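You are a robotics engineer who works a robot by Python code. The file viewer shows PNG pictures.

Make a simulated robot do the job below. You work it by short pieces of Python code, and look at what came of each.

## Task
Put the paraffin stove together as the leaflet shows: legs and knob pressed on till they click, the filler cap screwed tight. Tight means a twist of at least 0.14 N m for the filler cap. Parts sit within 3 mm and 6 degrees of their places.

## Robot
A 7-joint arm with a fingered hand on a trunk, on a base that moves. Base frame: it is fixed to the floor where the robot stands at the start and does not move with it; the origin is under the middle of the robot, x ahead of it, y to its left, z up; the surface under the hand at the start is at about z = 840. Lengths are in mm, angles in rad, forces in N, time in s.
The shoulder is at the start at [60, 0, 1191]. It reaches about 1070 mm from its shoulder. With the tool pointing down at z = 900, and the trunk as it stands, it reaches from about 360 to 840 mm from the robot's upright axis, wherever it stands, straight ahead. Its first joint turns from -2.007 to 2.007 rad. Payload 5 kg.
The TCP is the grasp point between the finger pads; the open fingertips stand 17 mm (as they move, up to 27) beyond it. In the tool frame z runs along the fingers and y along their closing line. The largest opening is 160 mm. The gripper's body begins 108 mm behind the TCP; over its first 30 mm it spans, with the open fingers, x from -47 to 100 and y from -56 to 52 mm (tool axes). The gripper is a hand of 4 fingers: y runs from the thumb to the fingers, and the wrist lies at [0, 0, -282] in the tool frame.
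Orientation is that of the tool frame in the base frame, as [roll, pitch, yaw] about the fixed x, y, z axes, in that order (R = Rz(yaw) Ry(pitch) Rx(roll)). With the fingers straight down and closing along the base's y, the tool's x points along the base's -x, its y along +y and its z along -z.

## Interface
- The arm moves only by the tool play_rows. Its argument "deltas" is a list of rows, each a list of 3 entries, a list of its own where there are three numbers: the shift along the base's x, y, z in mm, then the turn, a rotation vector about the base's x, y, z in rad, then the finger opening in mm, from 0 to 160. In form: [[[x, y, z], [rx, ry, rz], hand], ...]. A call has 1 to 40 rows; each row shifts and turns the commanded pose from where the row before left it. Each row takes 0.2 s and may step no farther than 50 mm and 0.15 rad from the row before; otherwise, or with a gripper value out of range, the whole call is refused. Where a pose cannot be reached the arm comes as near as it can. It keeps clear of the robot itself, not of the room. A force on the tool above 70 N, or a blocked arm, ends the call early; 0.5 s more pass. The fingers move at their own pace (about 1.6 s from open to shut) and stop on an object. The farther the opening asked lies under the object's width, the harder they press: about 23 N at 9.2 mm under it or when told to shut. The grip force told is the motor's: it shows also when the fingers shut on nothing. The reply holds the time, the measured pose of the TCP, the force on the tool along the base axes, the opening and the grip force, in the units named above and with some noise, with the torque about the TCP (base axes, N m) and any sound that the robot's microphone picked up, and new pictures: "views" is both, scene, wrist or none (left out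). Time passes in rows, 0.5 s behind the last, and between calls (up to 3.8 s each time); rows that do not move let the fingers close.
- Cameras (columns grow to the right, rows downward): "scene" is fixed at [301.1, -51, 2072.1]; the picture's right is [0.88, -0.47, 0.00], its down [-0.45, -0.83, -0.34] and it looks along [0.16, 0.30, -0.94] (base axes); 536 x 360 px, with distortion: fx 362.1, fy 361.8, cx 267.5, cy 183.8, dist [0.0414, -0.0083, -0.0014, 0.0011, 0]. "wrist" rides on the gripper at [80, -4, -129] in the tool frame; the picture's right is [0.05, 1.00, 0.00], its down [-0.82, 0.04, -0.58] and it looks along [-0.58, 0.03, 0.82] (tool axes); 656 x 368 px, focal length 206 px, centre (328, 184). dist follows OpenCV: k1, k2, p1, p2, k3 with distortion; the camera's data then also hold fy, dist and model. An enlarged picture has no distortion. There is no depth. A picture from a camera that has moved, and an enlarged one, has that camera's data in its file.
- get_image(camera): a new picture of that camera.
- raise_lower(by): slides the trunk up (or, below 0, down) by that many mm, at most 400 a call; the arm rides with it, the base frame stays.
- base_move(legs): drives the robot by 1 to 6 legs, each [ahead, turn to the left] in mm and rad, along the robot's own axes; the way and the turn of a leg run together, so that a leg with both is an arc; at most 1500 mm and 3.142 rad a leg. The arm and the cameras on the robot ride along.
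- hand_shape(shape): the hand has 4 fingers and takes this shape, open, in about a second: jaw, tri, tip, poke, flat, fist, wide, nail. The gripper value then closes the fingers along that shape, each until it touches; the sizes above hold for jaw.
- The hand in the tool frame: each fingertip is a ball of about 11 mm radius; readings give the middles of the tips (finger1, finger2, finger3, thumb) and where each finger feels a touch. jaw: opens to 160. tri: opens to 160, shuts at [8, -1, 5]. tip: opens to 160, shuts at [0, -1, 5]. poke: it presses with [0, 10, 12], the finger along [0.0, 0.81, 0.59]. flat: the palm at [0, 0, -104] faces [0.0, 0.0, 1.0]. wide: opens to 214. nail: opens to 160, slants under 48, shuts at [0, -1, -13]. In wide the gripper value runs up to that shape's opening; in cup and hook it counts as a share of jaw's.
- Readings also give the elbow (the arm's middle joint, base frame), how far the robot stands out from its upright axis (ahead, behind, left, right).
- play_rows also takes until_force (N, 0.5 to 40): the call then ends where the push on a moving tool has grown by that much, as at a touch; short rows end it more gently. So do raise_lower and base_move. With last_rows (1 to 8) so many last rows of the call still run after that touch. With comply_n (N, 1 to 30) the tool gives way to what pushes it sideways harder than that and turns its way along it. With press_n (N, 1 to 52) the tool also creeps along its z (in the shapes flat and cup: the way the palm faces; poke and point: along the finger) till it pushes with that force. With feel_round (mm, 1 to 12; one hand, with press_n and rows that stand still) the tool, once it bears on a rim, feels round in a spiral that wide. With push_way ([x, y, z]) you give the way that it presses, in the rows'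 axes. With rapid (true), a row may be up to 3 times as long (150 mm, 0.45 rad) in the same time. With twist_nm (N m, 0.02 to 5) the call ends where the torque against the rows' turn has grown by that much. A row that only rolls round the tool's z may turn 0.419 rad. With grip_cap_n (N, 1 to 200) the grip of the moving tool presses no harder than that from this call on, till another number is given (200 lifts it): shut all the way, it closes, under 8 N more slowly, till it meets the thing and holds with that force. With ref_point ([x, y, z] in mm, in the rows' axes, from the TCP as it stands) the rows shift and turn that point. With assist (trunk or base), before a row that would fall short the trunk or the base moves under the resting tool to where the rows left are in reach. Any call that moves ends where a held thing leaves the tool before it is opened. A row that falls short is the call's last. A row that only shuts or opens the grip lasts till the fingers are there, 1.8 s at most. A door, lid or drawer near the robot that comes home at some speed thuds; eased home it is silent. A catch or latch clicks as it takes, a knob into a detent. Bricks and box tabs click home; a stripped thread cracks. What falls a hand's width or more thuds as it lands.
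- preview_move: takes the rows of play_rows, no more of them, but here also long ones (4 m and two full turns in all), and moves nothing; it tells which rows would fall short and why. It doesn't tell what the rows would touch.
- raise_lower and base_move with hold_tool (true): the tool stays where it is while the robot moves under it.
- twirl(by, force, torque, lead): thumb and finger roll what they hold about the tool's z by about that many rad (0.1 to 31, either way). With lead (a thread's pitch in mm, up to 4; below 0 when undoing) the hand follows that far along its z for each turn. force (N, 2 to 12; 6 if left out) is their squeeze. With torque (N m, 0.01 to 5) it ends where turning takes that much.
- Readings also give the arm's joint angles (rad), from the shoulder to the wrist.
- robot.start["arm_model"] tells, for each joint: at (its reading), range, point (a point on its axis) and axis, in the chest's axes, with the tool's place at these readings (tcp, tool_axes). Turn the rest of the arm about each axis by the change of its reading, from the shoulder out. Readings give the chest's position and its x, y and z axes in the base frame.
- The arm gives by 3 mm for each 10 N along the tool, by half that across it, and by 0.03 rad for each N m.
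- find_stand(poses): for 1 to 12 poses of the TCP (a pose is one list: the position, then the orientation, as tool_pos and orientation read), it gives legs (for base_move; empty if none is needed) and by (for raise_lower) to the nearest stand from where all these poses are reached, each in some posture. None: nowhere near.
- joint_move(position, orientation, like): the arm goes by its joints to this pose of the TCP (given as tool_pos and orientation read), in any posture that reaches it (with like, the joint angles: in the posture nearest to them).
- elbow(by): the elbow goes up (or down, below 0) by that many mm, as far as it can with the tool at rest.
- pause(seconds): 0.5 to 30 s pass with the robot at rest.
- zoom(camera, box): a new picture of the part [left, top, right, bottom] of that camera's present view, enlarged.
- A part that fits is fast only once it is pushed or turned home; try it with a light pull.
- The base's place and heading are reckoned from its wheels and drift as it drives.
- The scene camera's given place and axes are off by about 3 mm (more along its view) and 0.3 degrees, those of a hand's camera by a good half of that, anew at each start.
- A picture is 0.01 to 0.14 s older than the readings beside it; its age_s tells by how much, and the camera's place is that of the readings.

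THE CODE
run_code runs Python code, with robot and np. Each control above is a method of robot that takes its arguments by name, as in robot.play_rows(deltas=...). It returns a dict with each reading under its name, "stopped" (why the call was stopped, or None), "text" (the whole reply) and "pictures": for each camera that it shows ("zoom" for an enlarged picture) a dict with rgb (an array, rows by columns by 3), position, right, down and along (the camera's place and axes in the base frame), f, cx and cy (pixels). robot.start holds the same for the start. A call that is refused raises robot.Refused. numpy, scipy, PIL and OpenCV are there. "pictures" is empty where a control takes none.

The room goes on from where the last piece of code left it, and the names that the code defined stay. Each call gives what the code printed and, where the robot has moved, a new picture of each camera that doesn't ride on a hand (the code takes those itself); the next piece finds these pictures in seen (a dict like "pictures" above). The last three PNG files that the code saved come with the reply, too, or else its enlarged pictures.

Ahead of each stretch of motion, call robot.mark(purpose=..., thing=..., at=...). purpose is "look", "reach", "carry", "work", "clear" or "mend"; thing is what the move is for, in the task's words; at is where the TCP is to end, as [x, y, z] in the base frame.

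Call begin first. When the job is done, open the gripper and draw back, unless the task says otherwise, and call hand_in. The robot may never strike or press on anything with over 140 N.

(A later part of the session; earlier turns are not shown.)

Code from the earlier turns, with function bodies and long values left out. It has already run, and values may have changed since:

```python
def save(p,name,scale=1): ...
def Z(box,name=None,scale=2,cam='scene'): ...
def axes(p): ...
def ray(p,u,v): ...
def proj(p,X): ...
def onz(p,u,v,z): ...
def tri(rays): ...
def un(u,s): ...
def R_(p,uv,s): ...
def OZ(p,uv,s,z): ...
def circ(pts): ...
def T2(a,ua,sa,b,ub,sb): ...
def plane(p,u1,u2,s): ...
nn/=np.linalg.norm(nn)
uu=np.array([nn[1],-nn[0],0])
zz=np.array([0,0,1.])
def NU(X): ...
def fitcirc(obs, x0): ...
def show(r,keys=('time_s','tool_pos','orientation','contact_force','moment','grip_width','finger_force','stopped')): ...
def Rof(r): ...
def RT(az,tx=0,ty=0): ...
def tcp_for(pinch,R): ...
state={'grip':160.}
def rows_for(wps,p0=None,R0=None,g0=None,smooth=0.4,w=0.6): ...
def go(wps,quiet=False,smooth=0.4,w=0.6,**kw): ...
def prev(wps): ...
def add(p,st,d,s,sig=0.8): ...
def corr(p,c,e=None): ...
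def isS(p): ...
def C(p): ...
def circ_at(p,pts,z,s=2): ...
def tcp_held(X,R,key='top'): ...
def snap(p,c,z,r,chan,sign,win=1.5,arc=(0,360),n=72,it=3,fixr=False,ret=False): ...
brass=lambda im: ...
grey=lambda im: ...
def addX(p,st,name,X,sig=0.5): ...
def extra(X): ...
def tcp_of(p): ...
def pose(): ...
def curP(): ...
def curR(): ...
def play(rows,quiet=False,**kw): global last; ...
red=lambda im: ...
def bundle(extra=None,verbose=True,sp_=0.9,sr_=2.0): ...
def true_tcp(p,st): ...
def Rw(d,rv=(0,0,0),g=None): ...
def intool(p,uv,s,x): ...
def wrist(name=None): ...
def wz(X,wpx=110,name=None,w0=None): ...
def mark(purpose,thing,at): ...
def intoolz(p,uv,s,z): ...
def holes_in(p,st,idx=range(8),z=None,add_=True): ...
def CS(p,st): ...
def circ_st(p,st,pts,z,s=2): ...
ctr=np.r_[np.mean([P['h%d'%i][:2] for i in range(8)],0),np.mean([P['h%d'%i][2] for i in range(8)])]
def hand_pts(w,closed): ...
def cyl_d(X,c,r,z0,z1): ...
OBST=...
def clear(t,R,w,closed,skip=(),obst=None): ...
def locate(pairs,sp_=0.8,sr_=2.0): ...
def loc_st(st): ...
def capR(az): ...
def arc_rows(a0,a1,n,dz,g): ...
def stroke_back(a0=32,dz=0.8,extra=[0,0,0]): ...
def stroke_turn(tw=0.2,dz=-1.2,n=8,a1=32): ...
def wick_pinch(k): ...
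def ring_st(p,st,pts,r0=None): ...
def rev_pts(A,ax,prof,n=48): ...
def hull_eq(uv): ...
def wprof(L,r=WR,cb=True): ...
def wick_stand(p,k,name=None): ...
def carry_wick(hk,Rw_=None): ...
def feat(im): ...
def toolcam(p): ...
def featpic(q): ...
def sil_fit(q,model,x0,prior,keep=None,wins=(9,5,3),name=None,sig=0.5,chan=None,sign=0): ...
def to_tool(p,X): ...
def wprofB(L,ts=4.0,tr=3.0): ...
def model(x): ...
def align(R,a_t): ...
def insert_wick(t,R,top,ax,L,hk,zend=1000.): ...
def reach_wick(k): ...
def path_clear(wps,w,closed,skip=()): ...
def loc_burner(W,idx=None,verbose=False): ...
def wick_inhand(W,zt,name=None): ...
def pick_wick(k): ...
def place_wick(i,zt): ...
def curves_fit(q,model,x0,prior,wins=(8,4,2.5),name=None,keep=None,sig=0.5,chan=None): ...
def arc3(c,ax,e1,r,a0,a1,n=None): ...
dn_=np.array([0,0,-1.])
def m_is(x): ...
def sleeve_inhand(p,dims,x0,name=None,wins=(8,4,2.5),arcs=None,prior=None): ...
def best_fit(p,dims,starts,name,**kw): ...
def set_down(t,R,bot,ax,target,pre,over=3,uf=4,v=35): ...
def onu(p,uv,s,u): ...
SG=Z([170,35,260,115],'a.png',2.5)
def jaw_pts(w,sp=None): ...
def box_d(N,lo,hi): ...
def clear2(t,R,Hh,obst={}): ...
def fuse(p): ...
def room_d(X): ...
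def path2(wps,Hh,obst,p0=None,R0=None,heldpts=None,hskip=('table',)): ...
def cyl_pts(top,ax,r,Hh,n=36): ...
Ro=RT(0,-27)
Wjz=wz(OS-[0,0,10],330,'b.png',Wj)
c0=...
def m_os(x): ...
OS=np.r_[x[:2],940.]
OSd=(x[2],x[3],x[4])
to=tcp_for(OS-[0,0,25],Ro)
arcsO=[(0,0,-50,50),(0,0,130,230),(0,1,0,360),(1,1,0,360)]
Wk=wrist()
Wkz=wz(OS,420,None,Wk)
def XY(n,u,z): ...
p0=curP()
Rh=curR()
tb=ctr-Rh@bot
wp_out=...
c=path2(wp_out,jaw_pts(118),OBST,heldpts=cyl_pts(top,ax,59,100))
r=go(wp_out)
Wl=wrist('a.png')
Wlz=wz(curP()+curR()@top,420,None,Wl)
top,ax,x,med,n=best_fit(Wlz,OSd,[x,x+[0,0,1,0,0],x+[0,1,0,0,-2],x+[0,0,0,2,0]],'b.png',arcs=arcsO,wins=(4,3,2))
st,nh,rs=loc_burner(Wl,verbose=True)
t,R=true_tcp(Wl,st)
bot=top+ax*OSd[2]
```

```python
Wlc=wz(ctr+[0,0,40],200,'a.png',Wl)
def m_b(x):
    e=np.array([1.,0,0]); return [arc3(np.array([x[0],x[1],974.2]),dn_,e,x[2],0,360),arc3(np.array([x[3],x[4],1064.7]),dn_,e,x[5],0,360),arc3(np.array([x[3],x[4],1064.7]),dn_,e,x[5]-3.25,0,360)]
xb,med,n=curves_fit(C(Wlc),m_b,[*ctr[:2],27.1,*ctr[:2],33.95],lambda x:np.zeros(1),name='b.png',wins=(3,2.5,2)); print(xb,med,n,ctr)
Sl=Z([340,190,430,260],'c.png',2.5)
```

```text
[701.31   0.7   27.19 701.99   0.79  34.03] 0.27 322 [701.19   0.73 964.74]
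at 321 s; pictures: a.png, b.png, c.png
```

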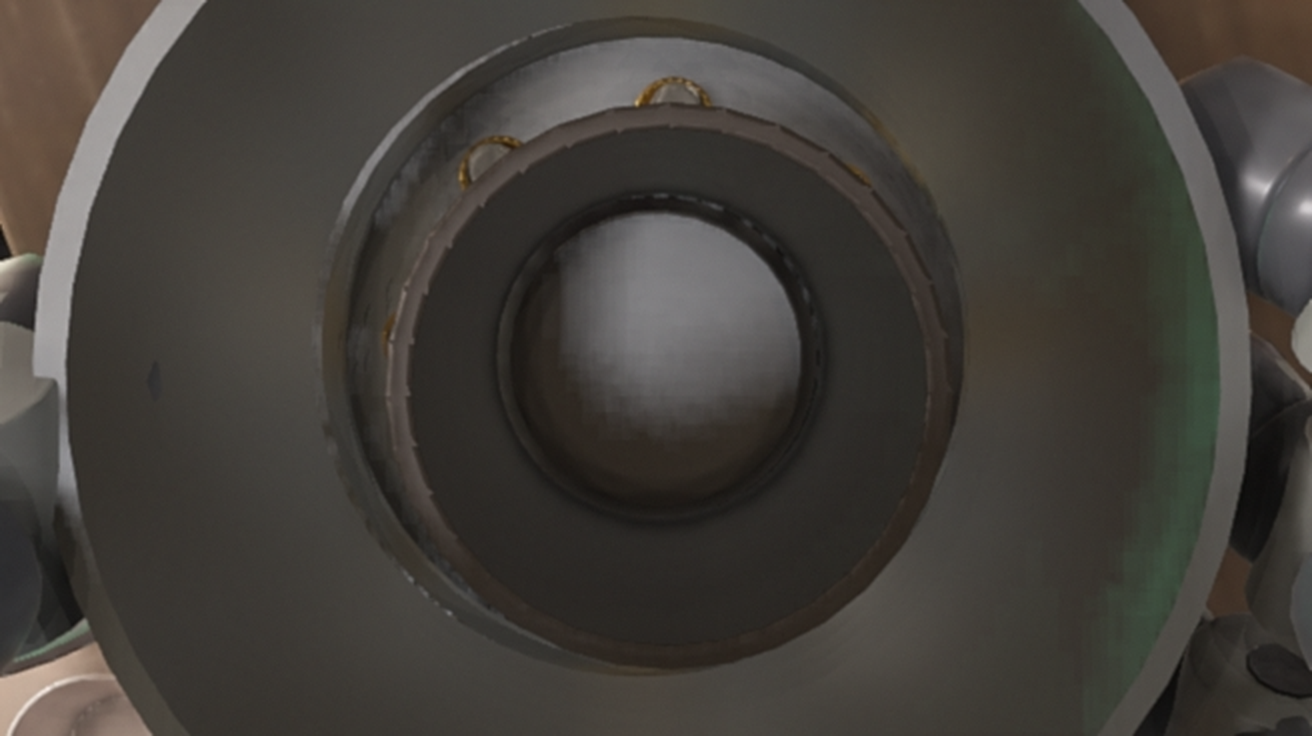

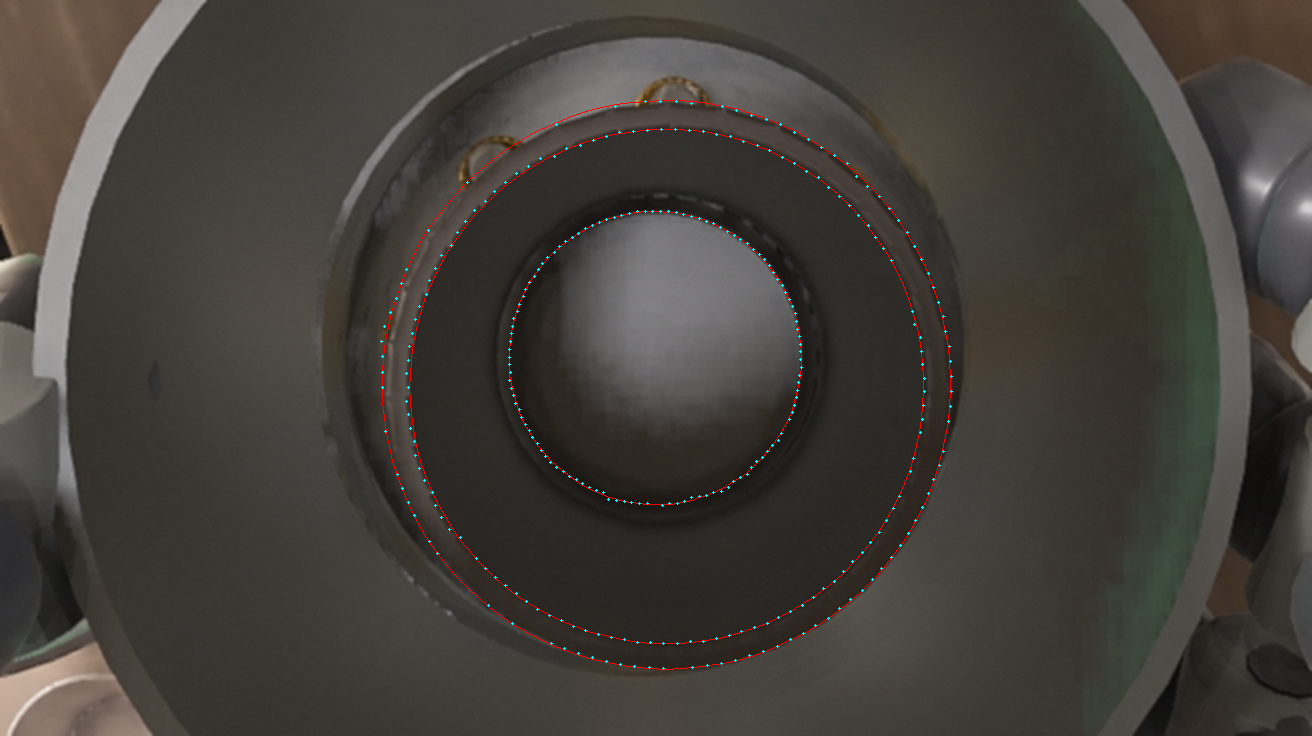

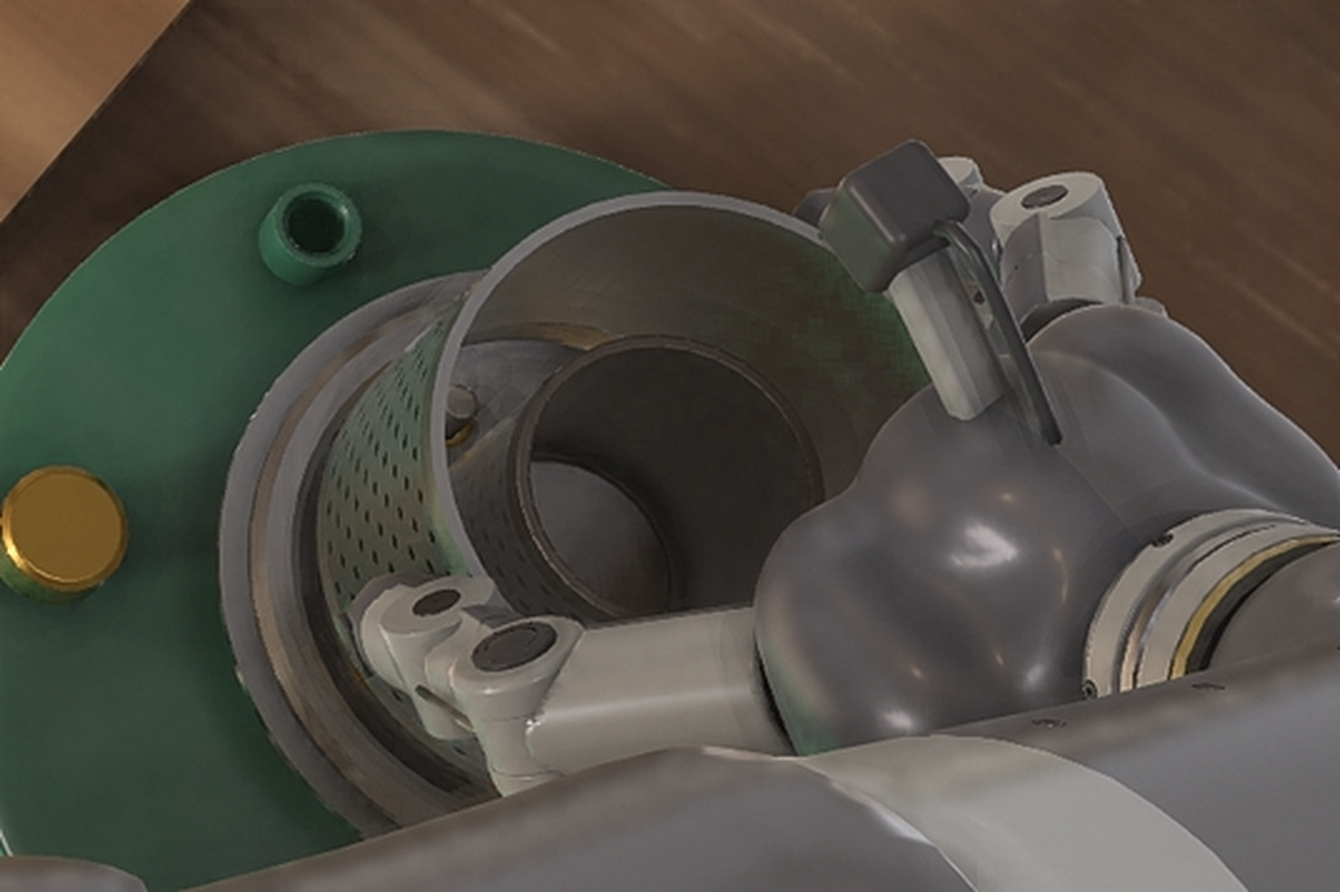

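```python
t,R=Wl['tcp'],Wl['R']
r=set_down(t,R,bot,ax,np.r_[xb[:2],ctr[2]],20)
Wm=wrist(); Wmz=wz(curP()+curR()@top,420,None,Wm); print(curP())
top2,ax2,x2,med,n=best_fit(Wmz,OSd,[x,x+[0,0,0,0,2]],'b.png',arcs=arcsO[:3],wins=(3,2)); print(x2,med,n)
print('top',curP()+curR()@top2-ctr,'bottom',curP()+curR()@bot-ctr)
Sl=Z([340,190,430,260],'c.png',2.5)
```

```text
expect tcp z 1042.9739326619617
{'time_s': 322.9, 'tool_pos': [701.8, -3.2, 1043.7], 'orientation': [3.129, -0.464, 1.579], 'contact_force': [-0.4, 0.1, -0.9], 'moment': [-0.04, 0.02, -0.03], 'grip_width': 103.0, 'finger_force': 18.2, 'stopped': "stopped in row 6: the force on the tool changed by as much as was asked; the commanded pose now lies on the row's line, as far along as the tool got"}
   touch: [[27.2, 51.4, 4.4], [0.0, 56.9, 6.1], [-28.6, 52.3, 7.6], [-1.3, -60.9, 0.0]] | stopped in row 6: the force on the tool changed by as much as was asked; the commanded pose now lies on the row's line, as far along as the tool got
[ 702.85   -2.11 1043.39]
[ 11.55  -1.51 -19.22   2.11   0.82] 0.24 183
top [ -0.09  -1.12 100.98] bottom [-0.45 -0.99  0.42]
at 323 s; pictures: scene, b.png, c.png
```

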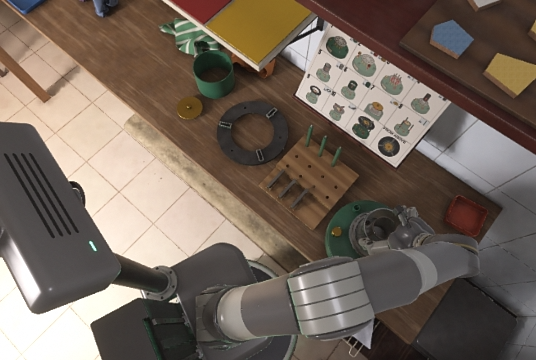

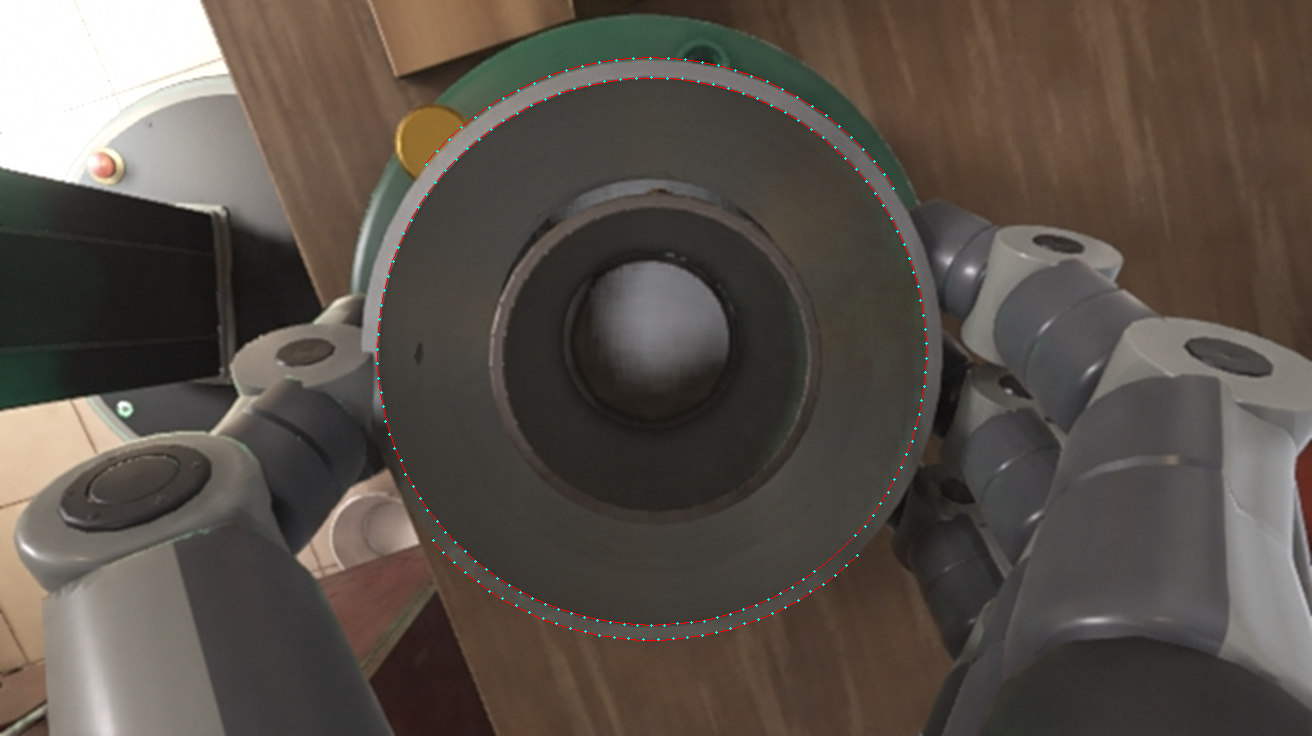

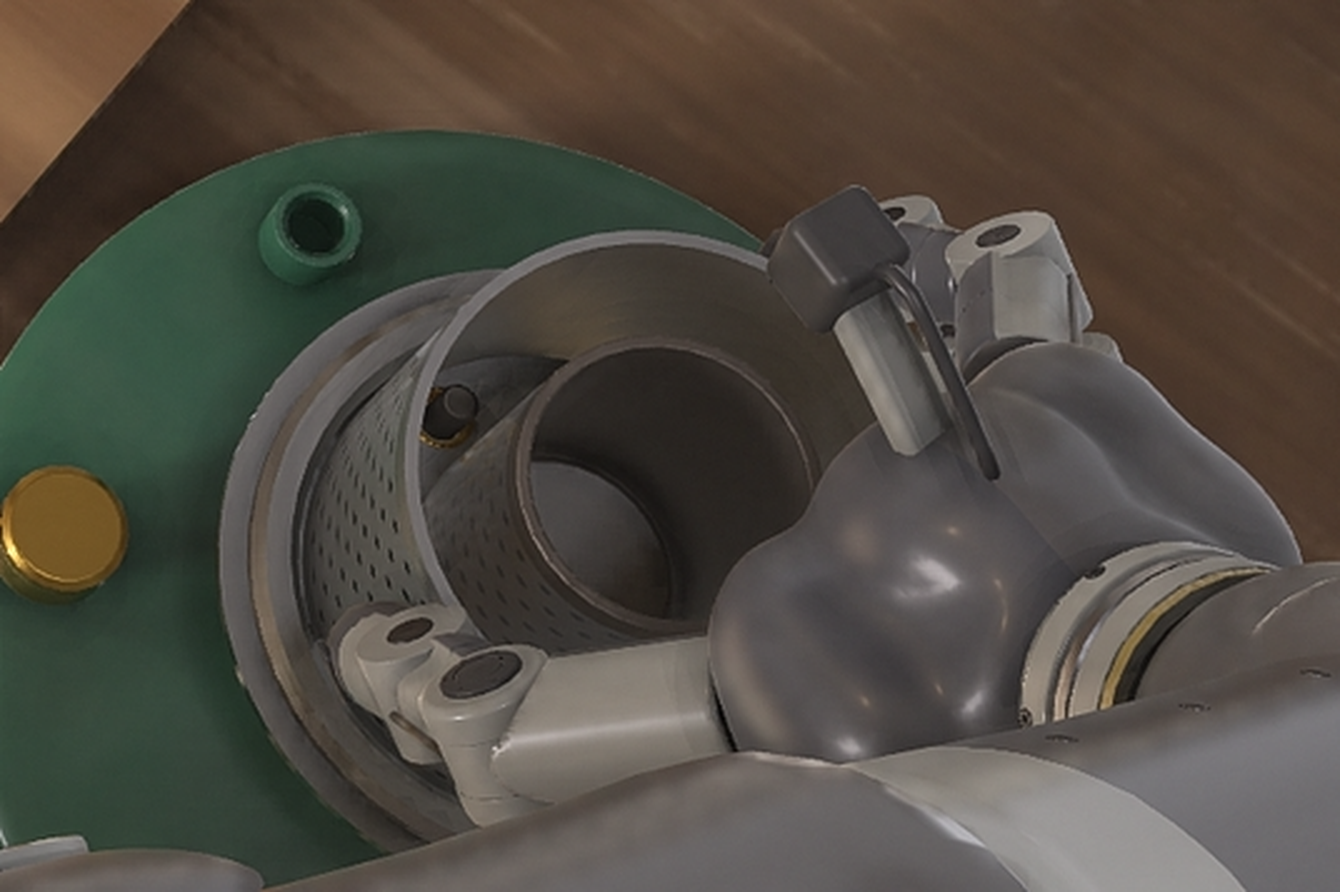

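```python
topS=[(420,360),(445,280),(520,205),(645,166),(760,185),(840,250),(868,335),(840,425),(760,500),(630,533),(510,505),(440,430)]
botS=[(483,590),(520,655),(600,697),(680,707),(770,680),(850,620),(888,540)]
cb=circ_at(SG,botS,841,2.5); print(cb,[circ_at(SG,topS,z,2.5) for z in (938,941,944,947)])
def m_sh(x):
    c=np.array([x[0],x[1],841+x[4]]); b=np.array([x[0],x[1],841.]); e=np.array([-0.26,-0.96,0])
    return [arc3(c,dn_,e,x[2],0,360),arc3(c,dn_,e,x[3],0,360),arc3(b,dn_,e,x[2],-70,70),arc3(b,dn_,e,x[3],130,230)]
xs,med,n=curves_fit(C(SG),m_sh,[*cb[0],75.3,72.2,103],lambda x:np.zeros(1),name='a.png',wins=(3,2.5,2)); print(xs,med,n,NU(np.r_[xs[:2],0]))
SHD=np.r_[xs[:2],841+xs[4]]
print('cloth',[NU(OZ(C(SG),uv,2.5,845)) for uv in [(440,240),(400,218),(300,185),(530,185),(620,165),(865,315),(950,335)]])
out=[]
for az in range(105,165,5):
  for tx in range(15,45,3):
    R=RT(az,tx); t=tcp_for(SHD-[0,0,14],R); wr=t-282*R[:,2]; d=np.linalg.norm(wr-[210,0,1191])
    if d<778: out.append((tx,az,clear2(t,R,jaw_pts(180)),round(d)))
print([o for o in sorted(out) if o[2][0]>8][:12])
```

```text
(array([535.07, 825.44]), np.float64(74.16831318976095), np.float64(0.9825373997906114)) [(array([537.56, 826.78]), np.float64(74.43513317326598), np.float64(0.6485837209568397)), (array([536.92, 824.46]), np.float64(74.23786223235868), np.float64(0.6468648186665675)), (array([536.29, 822.13]), np.float64(74.04059129145871), np.float64(0.6451459163763091)), (array([535.65, 819.81]), np.float64(73.84332035055272), np.float64(0.643427014086054))]
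[535.76 823.57  73.25  73.03 104.31] 0.27 293 [ 790.07 -584.04    0.  ]
cloth [array([ 820.7 , -736.17,  845.  ]), array([ 817.99, -754.22,  845.  ]), array([ 804.18, -792.52,  845.  ]), array([ 860.04, -728.85,  845.  ]), array([ 888.39, -710.27,  845.  ]), array([ 899.02, -596.4 ,  845.  ]), array([ 912.93, -567.21,  845.  ])]
[(27, 130, (10.7, 'white'), 774), (30, 125, (26.8, 'white'), 770), (30, 130, (23.2, 'white'), 763), (30, 135, (18.5, 'white'), 756), (30, 140, (12.8, 'white'), 751), (33, 120, (42.4, 'white'), 770), (33, 125, (39.5, 'white'), 760), (33, 130, (35.5, 'white'), 752), (33, 135, (30.5, 'white'), 745), (33, 140, (24.3, 'white'), 739), (33, 145, (17.1, 'white'), 735), (33, 150, (8.9, 'white'), 732)]
at 323 s; pictures: a.png
```

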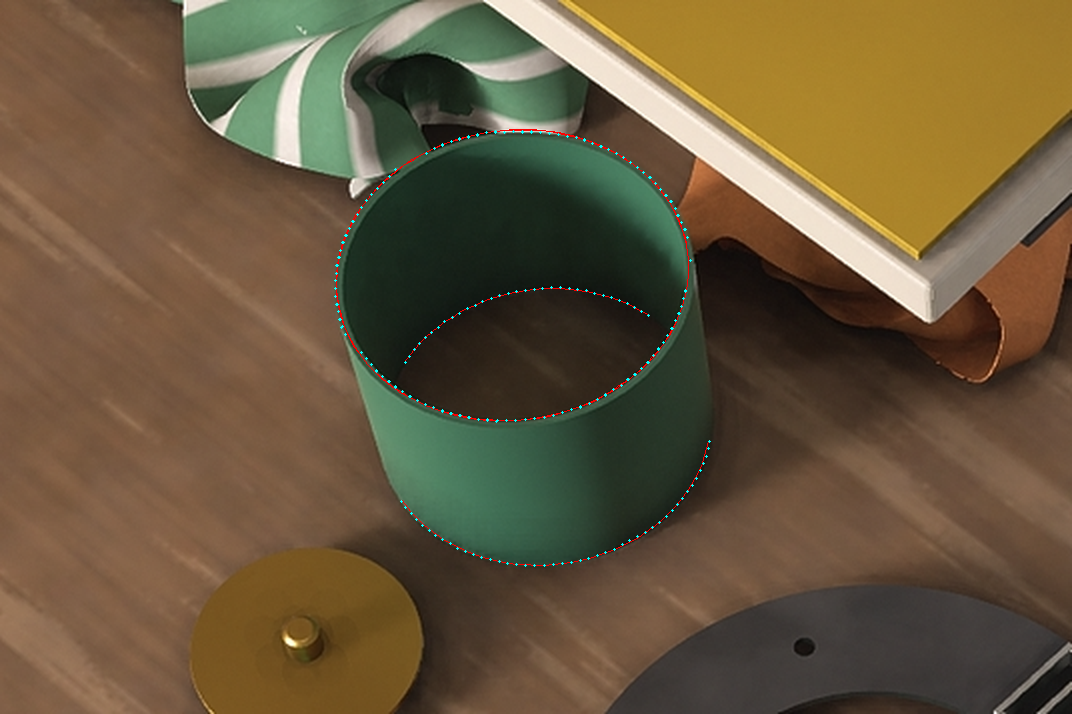

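```python
mark('clear','outer sleeve',curP()+[0,0,70])
r=robot.hand_shape(shape='wide'); last=r; state['pose']=None; state['grip']=214.; show(r); print(r['fingertips'])
OBST['outer']=(ctr,59,960,1066); SHD=np.array([536,823.5,943.]); Rsh=RT(128,30); tsh=tcp_for(SHD-[0,0,14],Rsh); p0=curP()
SPR=np.array([392.5,752,860.]); OBST['shield']=(SHD,74.5,840,943)
wp=[(p0+[0,-10,72],None,180,130),(np.array([660,110,1135.]),RT(45,-8),180,220),(np.array([560,400,1110.]),RT(100,18),180,240),(tsh+XY(-95,-25,125),Rsh,180,240),(tsh+XY(-30,-9,58),Rsh,180,130)]
print(path2(wp,jaw_pts(200),OBST)); prev(wp+[(tsh,Rsh,180,60)])
```

```text
{'time_s': 323.8, 'tool_pos': [701.8, -3.3, 1043.6], 'orientation': [3.127, -0.467, 1.58], 'contact_force': [-0.4, -0.4, 0.0], 'moment': [0.02, -0.02, 0.0], 'grip_width': 174.3, 'finger_force': 0.1, 'stopped': None}
[[29.9, 114.9, -9.0], [0.2, 111.5, -7.3], [-30.0, 115.2, -9.4], [0.3, -115.6, -12.1]]
[(14.6, 'outer', [703.0, -3.0, 1047.0]), (31.4, 'white', [491.0, 819.0, 1003.0]), (36.9, 'inner', [703.0, -3.0, 1047.0]), (37.1, 'shield', [503.0, 820.0, 991.0]), (48.3, 'red', [659.0, 113.0, 1134.0])]
every row is in reach
fingertips at the last pose, as now bent (base frame): [[436.0, 894.0, 927.0], [458.0, 910.0, 942.0], [476.0, 927.0, 958.0], [600.0, 726.0, 944.0]]
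at 324 s; pictures: scene
```

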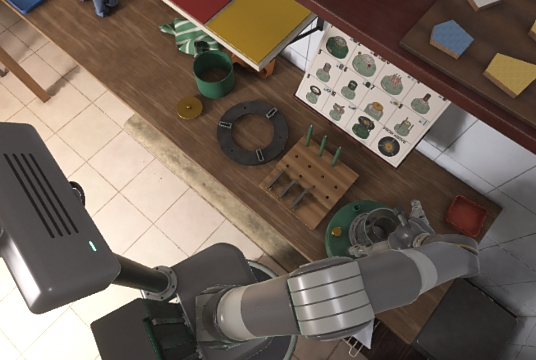

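```python
mark('reach','shield',tsh)
r=go(wp,w=0.7); print(r['fingertips'],r['joint angles'],r['elbow'])
Wn=wrist('a.png'); Wnz=wz(SHD-[0,0,25],330,'b.png',Wn); Sl=Z([340,190,430,260],'c.png',2.5)
```

```text
{'time_s': 330.8, 'tool_pos': [502.0, 820.2, 992.1], 'orientation': [3.138, 0.523, -2.477], 'contact_force': [0.9, 0.7, 0.2], 'moment': [-0.02, -0.03, -0.01], 'grip_width': 180.9, 'finger_force': 0.1, 'stopped': None}
[[30.4, 100.0, 0.5], [-0.7, 101.5, -0.2], [-30.0, 100.8, 1.0], [0.0, -102.1, -3.1]] [-1.15, 1.182, 0.504, 0.738, -1.251, 1.15, -0.86] [343.0, 348.7, 1306.3]
at 331 s; pictures: scene, a.png, b.png, c.png
```

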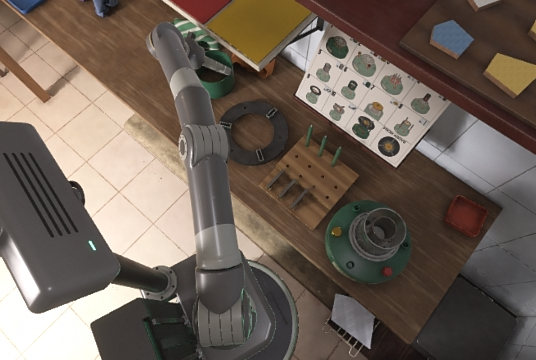

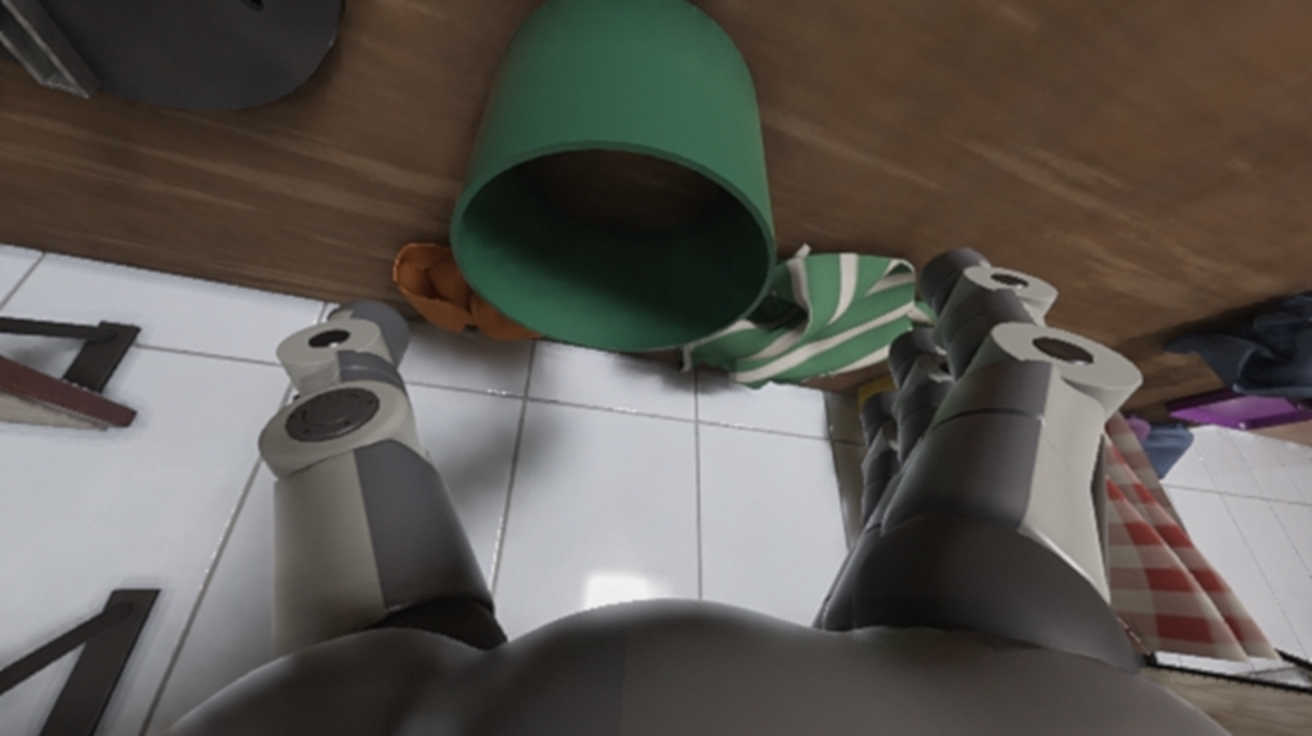

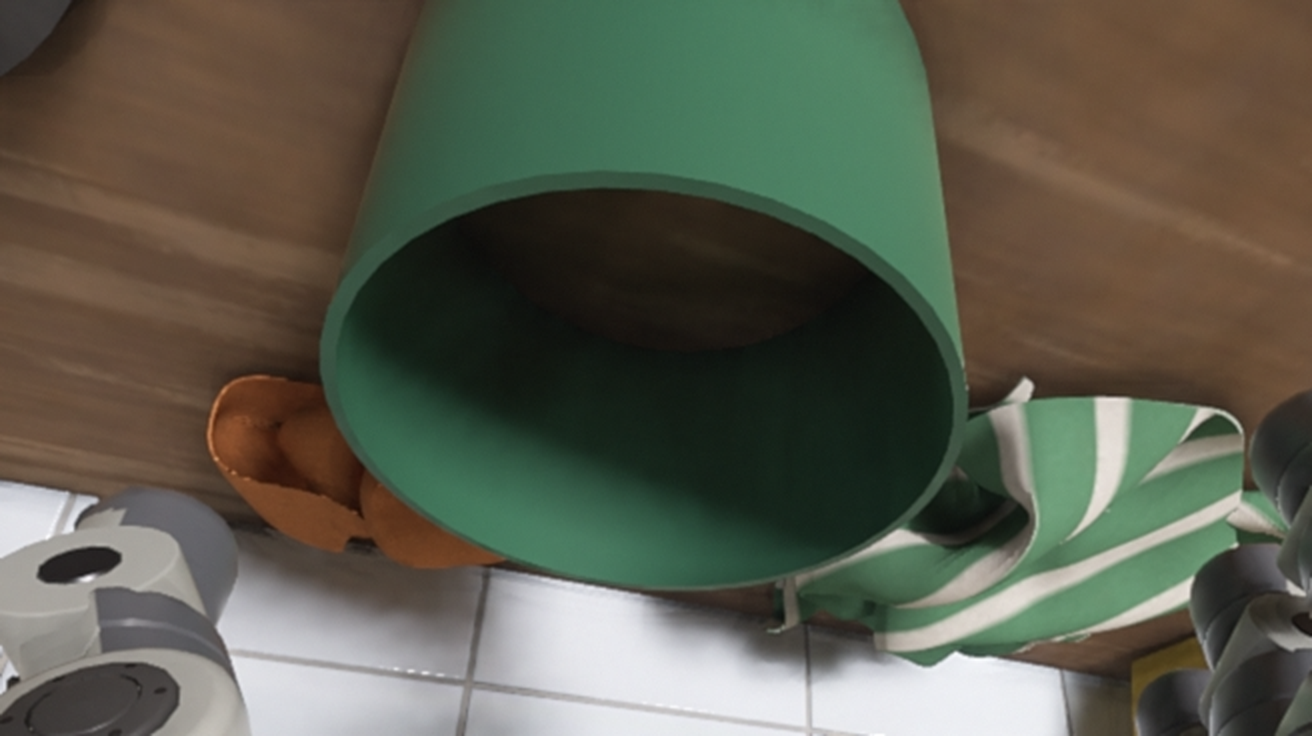

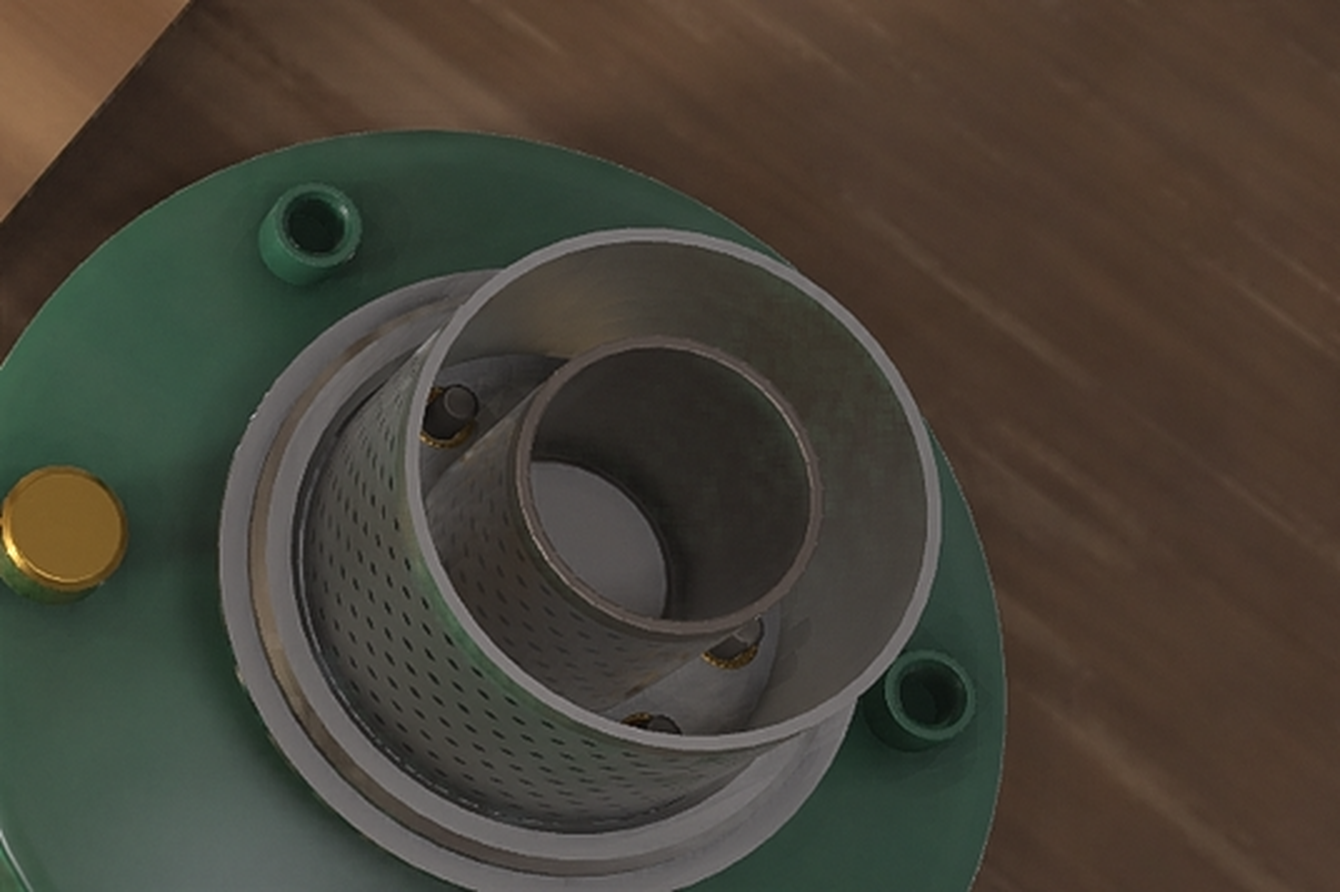

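```python
import inspect
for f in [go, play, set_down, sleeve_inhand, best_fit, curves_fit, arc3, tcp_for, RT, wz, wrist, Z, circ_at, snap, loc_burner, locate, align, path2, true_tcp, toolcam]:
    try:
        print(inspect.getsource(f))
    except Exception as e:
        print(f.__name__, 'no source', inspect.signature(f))
print(curP(), curR(), SHD)
W=wrist('w_now')
```

```text
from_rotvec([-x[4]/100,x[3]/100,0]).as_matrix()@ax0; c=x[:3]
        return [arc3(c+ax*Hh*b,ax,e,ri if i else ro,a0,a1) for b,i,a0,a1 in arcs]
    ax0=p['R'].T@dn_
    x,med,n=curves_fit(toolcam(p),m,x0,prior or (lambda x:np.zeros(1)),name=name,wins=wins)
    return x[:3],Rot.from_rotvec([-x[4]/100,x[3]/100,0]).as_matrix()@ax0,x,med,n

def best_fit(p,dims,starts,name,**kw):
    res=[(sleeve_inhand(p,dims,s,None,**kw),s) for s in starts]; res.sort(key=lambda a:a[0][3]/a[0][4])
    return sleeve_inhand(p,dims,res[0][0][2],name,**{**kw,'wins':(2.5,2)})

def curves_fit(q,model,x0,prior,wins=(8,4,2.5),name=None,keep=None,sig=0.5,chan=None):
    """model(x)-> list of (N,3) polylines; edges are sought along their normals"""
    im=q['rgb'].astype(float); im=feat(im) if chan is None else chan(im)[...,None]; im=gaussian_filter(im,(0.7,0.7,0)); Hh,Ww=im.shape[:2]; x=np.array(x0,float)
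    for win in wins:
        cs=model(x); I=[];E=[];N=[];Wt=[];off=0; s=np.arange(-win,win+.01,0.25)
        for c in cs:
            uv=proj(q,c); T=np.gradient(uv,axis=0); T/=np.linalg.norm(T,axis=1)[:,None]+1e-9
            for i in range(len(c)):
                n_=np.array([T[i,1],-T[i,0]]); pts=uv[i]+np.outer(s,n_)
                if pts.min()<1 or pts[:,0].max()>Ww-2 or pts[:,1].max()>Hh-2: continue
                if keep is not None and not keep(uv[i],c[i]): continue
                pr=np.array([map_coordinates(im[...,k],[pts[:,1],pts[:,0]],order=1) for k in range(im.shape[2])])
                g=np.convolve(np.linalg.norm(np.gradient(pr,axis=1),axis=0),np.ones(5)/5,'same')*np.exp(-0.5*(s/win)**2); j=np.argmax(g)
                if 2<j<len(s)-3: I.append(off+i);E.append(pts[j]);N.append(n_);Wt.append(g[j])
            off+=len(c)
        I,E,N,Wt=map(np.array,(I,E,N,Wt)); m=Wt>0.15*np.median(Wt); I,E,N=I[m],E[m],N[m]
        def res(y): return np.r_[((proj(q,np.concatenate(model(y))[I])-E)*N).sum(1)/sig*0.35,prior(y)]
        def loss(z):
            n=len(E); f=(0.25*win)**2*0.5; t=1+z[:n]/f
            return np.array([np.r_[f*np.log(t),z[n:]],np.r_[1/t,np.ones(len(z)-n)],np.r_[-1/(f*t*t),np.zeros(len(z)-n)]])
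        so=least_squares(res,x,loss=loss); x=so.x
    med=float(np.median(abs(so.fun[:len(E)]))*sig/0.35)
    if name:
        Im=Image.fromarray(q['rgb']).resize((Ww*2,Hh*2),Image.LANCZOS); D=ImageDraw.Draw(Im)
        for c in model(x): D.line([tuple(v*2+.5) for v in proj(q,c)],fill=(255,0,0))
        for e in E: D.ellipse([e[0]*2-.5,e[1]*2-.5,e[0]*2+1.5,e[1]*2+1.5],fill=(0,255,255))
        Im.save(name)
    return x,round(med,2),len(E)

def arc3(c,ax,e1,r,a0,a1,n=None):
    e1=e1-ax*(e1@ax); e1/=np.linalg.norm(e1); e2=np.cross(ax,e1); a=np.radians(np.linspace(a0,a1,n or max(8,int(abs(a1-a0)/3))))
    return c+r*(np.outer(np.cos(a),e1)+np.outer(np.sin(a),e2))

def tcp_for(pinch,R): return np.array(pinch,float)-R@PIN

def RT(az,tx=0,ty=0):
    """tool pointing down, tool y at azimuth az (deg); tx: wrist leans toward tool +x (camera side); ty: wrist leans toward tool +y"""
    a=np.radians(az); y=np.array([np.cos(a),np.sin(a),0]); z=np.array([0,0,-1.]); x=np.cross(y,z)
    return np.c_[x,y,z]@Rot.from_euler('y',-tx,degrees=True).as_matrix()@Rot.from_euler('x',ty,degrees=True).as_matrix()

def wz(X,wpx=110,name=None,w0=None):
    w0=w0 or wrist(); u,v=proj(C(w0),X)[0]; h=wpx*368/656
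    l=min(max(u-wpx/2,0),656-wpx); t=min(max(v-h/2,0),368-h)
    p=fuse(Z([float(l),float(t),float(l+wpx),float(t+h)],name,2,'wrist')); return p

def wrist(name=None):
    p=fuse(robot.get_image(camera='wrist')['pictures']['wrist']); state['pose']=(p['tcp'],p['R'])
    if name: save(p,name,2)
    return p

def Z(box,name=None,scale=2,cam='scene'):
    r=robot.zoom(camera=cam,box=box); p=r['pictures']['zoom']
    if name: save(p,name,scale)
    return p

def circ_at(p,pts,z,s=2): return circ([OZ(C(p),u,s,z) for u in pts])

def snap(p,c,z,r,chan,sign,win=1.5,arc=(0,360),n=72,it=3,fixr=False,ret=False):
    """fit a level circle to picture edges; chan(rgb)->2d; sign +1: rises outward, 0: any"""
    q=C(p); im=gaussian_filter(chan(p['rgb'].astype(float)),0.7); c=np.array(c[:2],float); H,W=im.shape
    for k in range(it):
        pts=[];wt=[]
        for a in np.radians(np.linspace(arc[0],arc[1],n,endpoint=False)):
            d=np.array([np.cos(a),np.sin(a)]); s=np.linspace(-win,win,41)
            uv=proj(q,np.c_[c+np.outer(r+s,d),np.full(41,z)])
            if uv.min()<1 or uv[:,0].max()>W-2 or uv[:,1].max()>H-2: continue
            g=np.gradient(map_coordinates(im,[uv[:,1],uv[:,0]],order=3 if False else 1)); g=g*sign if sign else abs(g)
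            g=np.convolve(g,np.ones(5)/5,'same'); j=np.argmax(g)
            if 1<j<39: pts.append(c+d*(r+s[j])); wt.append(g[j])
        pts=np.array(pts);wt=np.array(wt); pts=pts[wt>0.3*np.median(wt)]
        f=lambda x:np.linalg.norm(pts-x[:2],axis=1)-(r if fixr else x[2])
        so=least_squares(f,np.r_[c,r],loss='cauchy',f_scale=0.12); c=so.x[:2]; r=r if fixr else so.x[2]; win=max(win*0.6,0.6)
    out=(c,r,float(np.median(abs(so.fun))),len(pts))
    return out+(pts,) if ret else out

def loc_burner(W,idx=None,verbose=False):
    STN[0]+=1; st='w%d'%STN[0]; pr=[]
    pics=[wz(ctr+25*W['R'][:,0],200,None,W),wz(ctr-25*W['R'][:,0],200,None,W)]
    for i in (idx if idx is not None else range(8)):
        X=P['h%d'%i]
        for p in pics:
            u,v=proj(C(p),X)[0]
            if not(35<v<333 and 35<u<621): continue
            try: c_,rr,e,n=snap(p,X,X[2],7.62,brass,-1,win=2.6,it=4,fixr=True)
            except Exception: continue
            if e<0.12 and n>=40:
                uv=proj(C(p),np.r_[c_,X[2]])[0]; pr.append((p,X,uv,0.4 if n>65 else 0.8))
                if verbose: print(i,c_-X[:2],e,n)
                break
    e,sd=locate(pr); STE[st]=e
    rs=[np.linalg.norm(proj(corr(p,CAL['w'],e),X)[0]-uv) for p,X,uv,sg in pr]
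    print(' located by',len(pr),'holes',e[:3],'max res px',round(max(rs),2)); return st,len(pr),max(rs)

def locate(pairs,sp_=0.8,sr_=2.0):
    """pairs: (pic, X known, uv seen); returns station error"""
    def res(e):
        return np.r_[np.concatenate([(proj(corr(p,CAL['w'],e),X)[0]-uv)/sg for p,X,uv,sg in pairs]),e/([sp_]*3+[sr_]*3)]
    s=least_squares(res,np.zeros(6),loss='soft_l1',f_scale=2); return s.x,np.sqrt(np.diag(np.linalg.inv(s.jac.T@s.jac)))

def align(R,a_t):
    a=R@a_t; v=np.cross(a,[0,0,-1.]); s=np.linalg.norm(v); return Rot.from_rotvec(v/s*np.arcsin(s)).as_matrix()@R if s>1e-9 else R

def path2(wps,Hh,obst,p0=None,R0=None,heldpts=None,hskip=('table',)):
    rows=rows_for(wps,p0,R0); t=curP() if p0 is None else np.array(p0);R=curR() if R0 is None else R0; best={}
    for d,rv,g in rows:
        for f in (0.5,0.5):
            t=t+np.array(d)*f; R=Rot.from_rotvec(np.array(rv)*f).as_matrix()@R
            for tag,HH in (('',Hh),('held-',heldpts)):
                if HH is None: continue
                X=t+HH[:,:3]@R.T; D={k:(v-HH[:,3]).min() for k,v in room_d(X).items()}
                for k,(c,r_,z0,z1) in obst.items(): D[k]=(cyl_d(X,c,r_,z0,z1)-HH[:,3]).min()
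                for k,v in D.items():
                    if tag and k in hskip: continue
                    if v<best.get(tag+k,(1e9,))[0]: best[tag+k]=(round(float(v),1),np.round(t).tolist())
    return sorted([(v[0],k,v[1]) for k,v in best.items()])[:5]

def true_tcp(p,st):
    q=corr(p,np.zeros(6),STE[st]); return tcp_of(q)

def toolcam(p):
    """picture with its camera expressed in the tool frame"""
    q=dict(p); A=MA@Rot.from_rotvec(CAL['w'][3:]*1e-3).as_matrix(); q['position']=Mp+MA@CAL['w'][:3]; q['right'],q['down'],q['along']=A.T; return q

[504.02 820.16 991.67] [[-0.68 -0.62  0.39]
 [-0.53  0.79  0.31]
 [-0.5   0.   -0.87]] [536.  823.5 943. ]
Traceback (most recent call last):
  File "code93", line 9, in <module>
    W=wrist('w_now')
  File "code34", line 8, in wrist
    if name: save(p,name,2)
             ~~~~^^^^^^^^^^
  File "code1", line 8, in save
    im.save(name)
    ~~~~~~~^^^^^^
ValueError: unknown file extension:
at 331 s; pictures: none, as the robot has not moved
```

```python
W=wrist('w_now.png')
save(Wnz,'wnz.png',2)
```

```text
at 331 s; pictures: w_now.png, wnz.png
```

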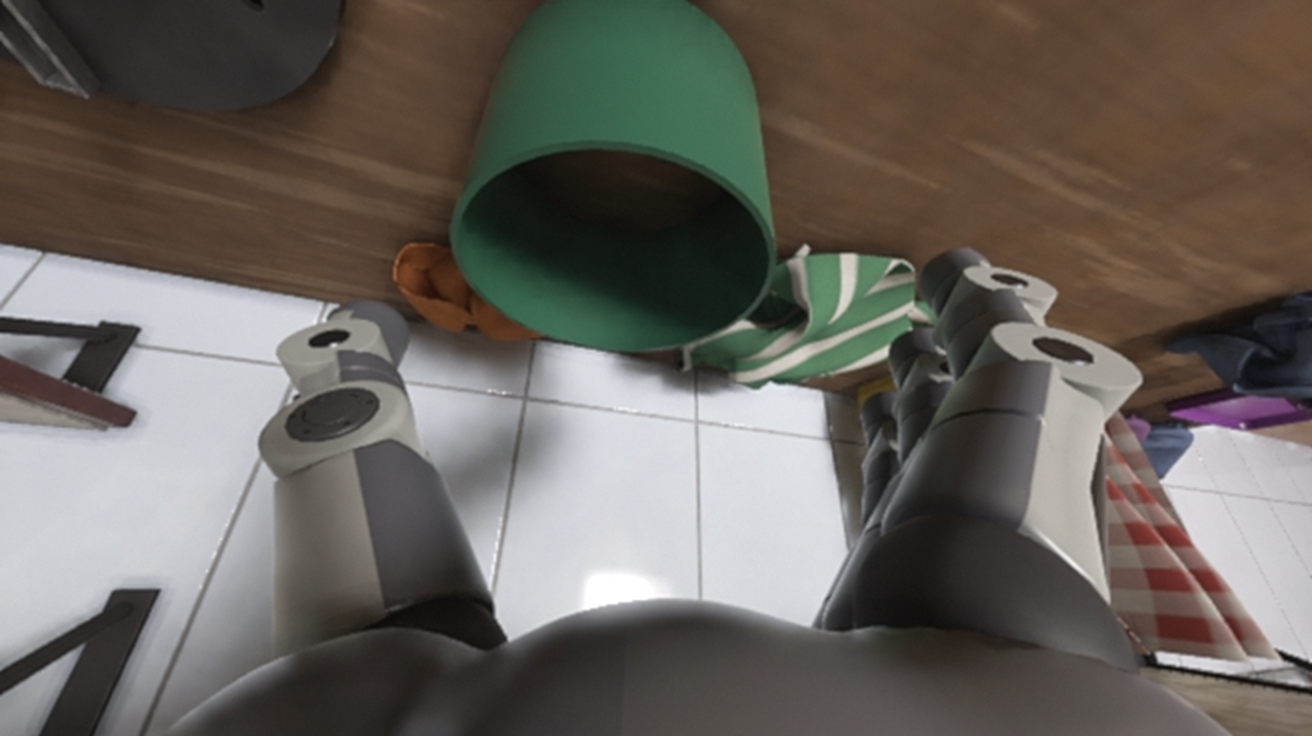

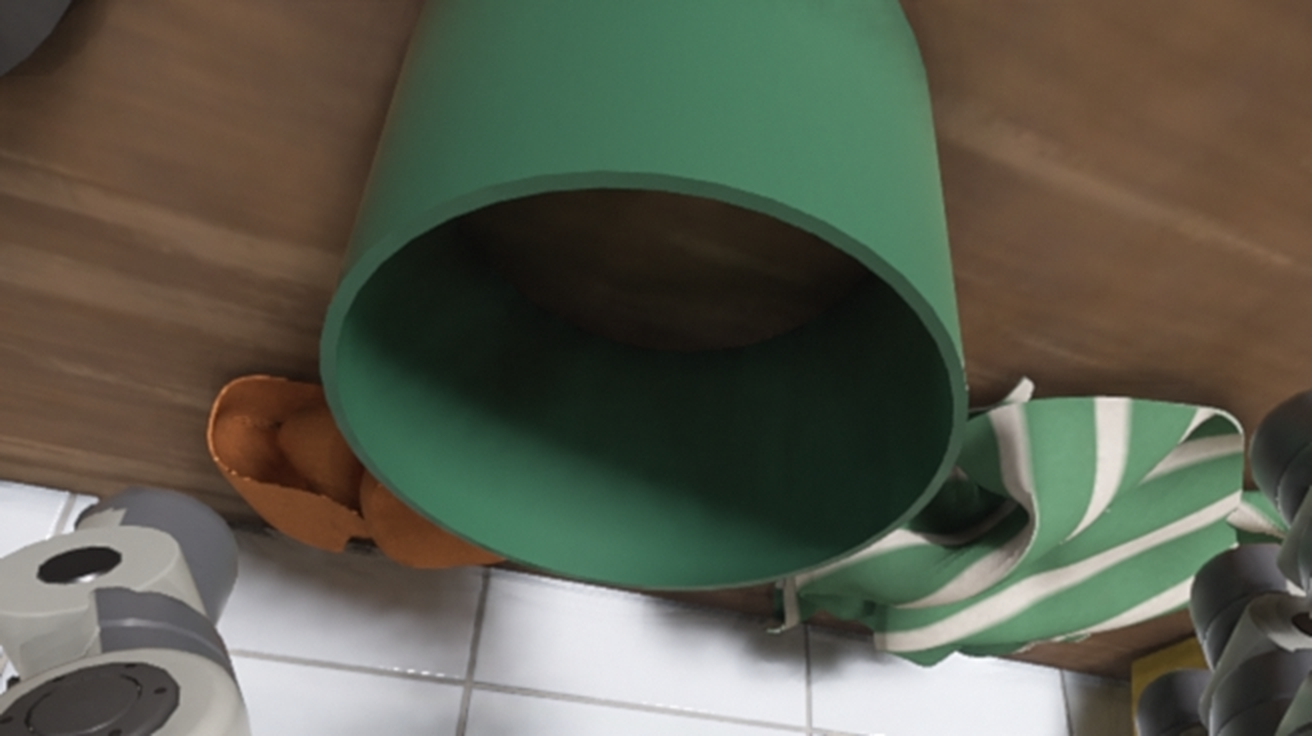

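```python
Wz=wz(SHD-[0,0,20],400,'wz.png',W)
ex=W['R'][:,0].copy(); ex[2]=0; ex/=np.linalg.norm(ex)
def msh(x):
    c=np.array([x[0],x[1],x[2]]); ro,ri=x[3],x[4]
    return [arc3(c,dn_,ex,ro,-110,110),arc3(c,dn_,ex,ri,-120,120),arc3(c,dn_,ex,(ro),150,235),arc3(np.r_[c[:2],841],dn_,ex,ri,150,205)]
x,med,n=curves_fit(C(Wz),msh,[536,823.5,943,74.3,71.2],lambda x:np.array([(x[2]-943)/3,(x[3]-x[4]-3)/0.3]),wins=(10,5,2.5,2),name='fit.png')
print(x,med,n)
print(last['text'])
```

```text
[539.1  825.45 941.02  74.62  71.75] 0.28 165
time_s: 330.8
tool_pos: [502.0, 820.2, 992.1]
orientation: [3.138, 0.523, -2.477]
contact_force: [0.9, 0.7, 0.2]
moment: [-0.02, -0.03, -0.01]
grip_width: 180.9
finger_force: 0.1
shape: wide
fingertips: [[30.4, 100.0, 0.5], [-0.7, 101.5, -0.2], [-30.0, 100.8, 1.0], [0.0, -102.1, -3.1]]
joint angles: [-1.15, 1.182, 0.504, 0.738, -1.251, 1.15, -0.86]
elbow: [343.0, 348.7, 1306.3]
joints allow a turn about the tool's z of: [4.014, -2.094]
trunk travel left (down, up): [-800.0, 190.0]
robot x, y, heading: [147.1, 2.6, 0.001]
stands out: [436.0, 302.0, 934.0, 345.0]
chest position: [150.4, -1.3, 1190.6]
chest axes: [[1.0, 0.0006, -0.0001], [-0.0006, 1.0, -0.0003], [0.0001, 0.0003, 1.0]]
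at 331 s; pictures: wz.png, fit.png
```

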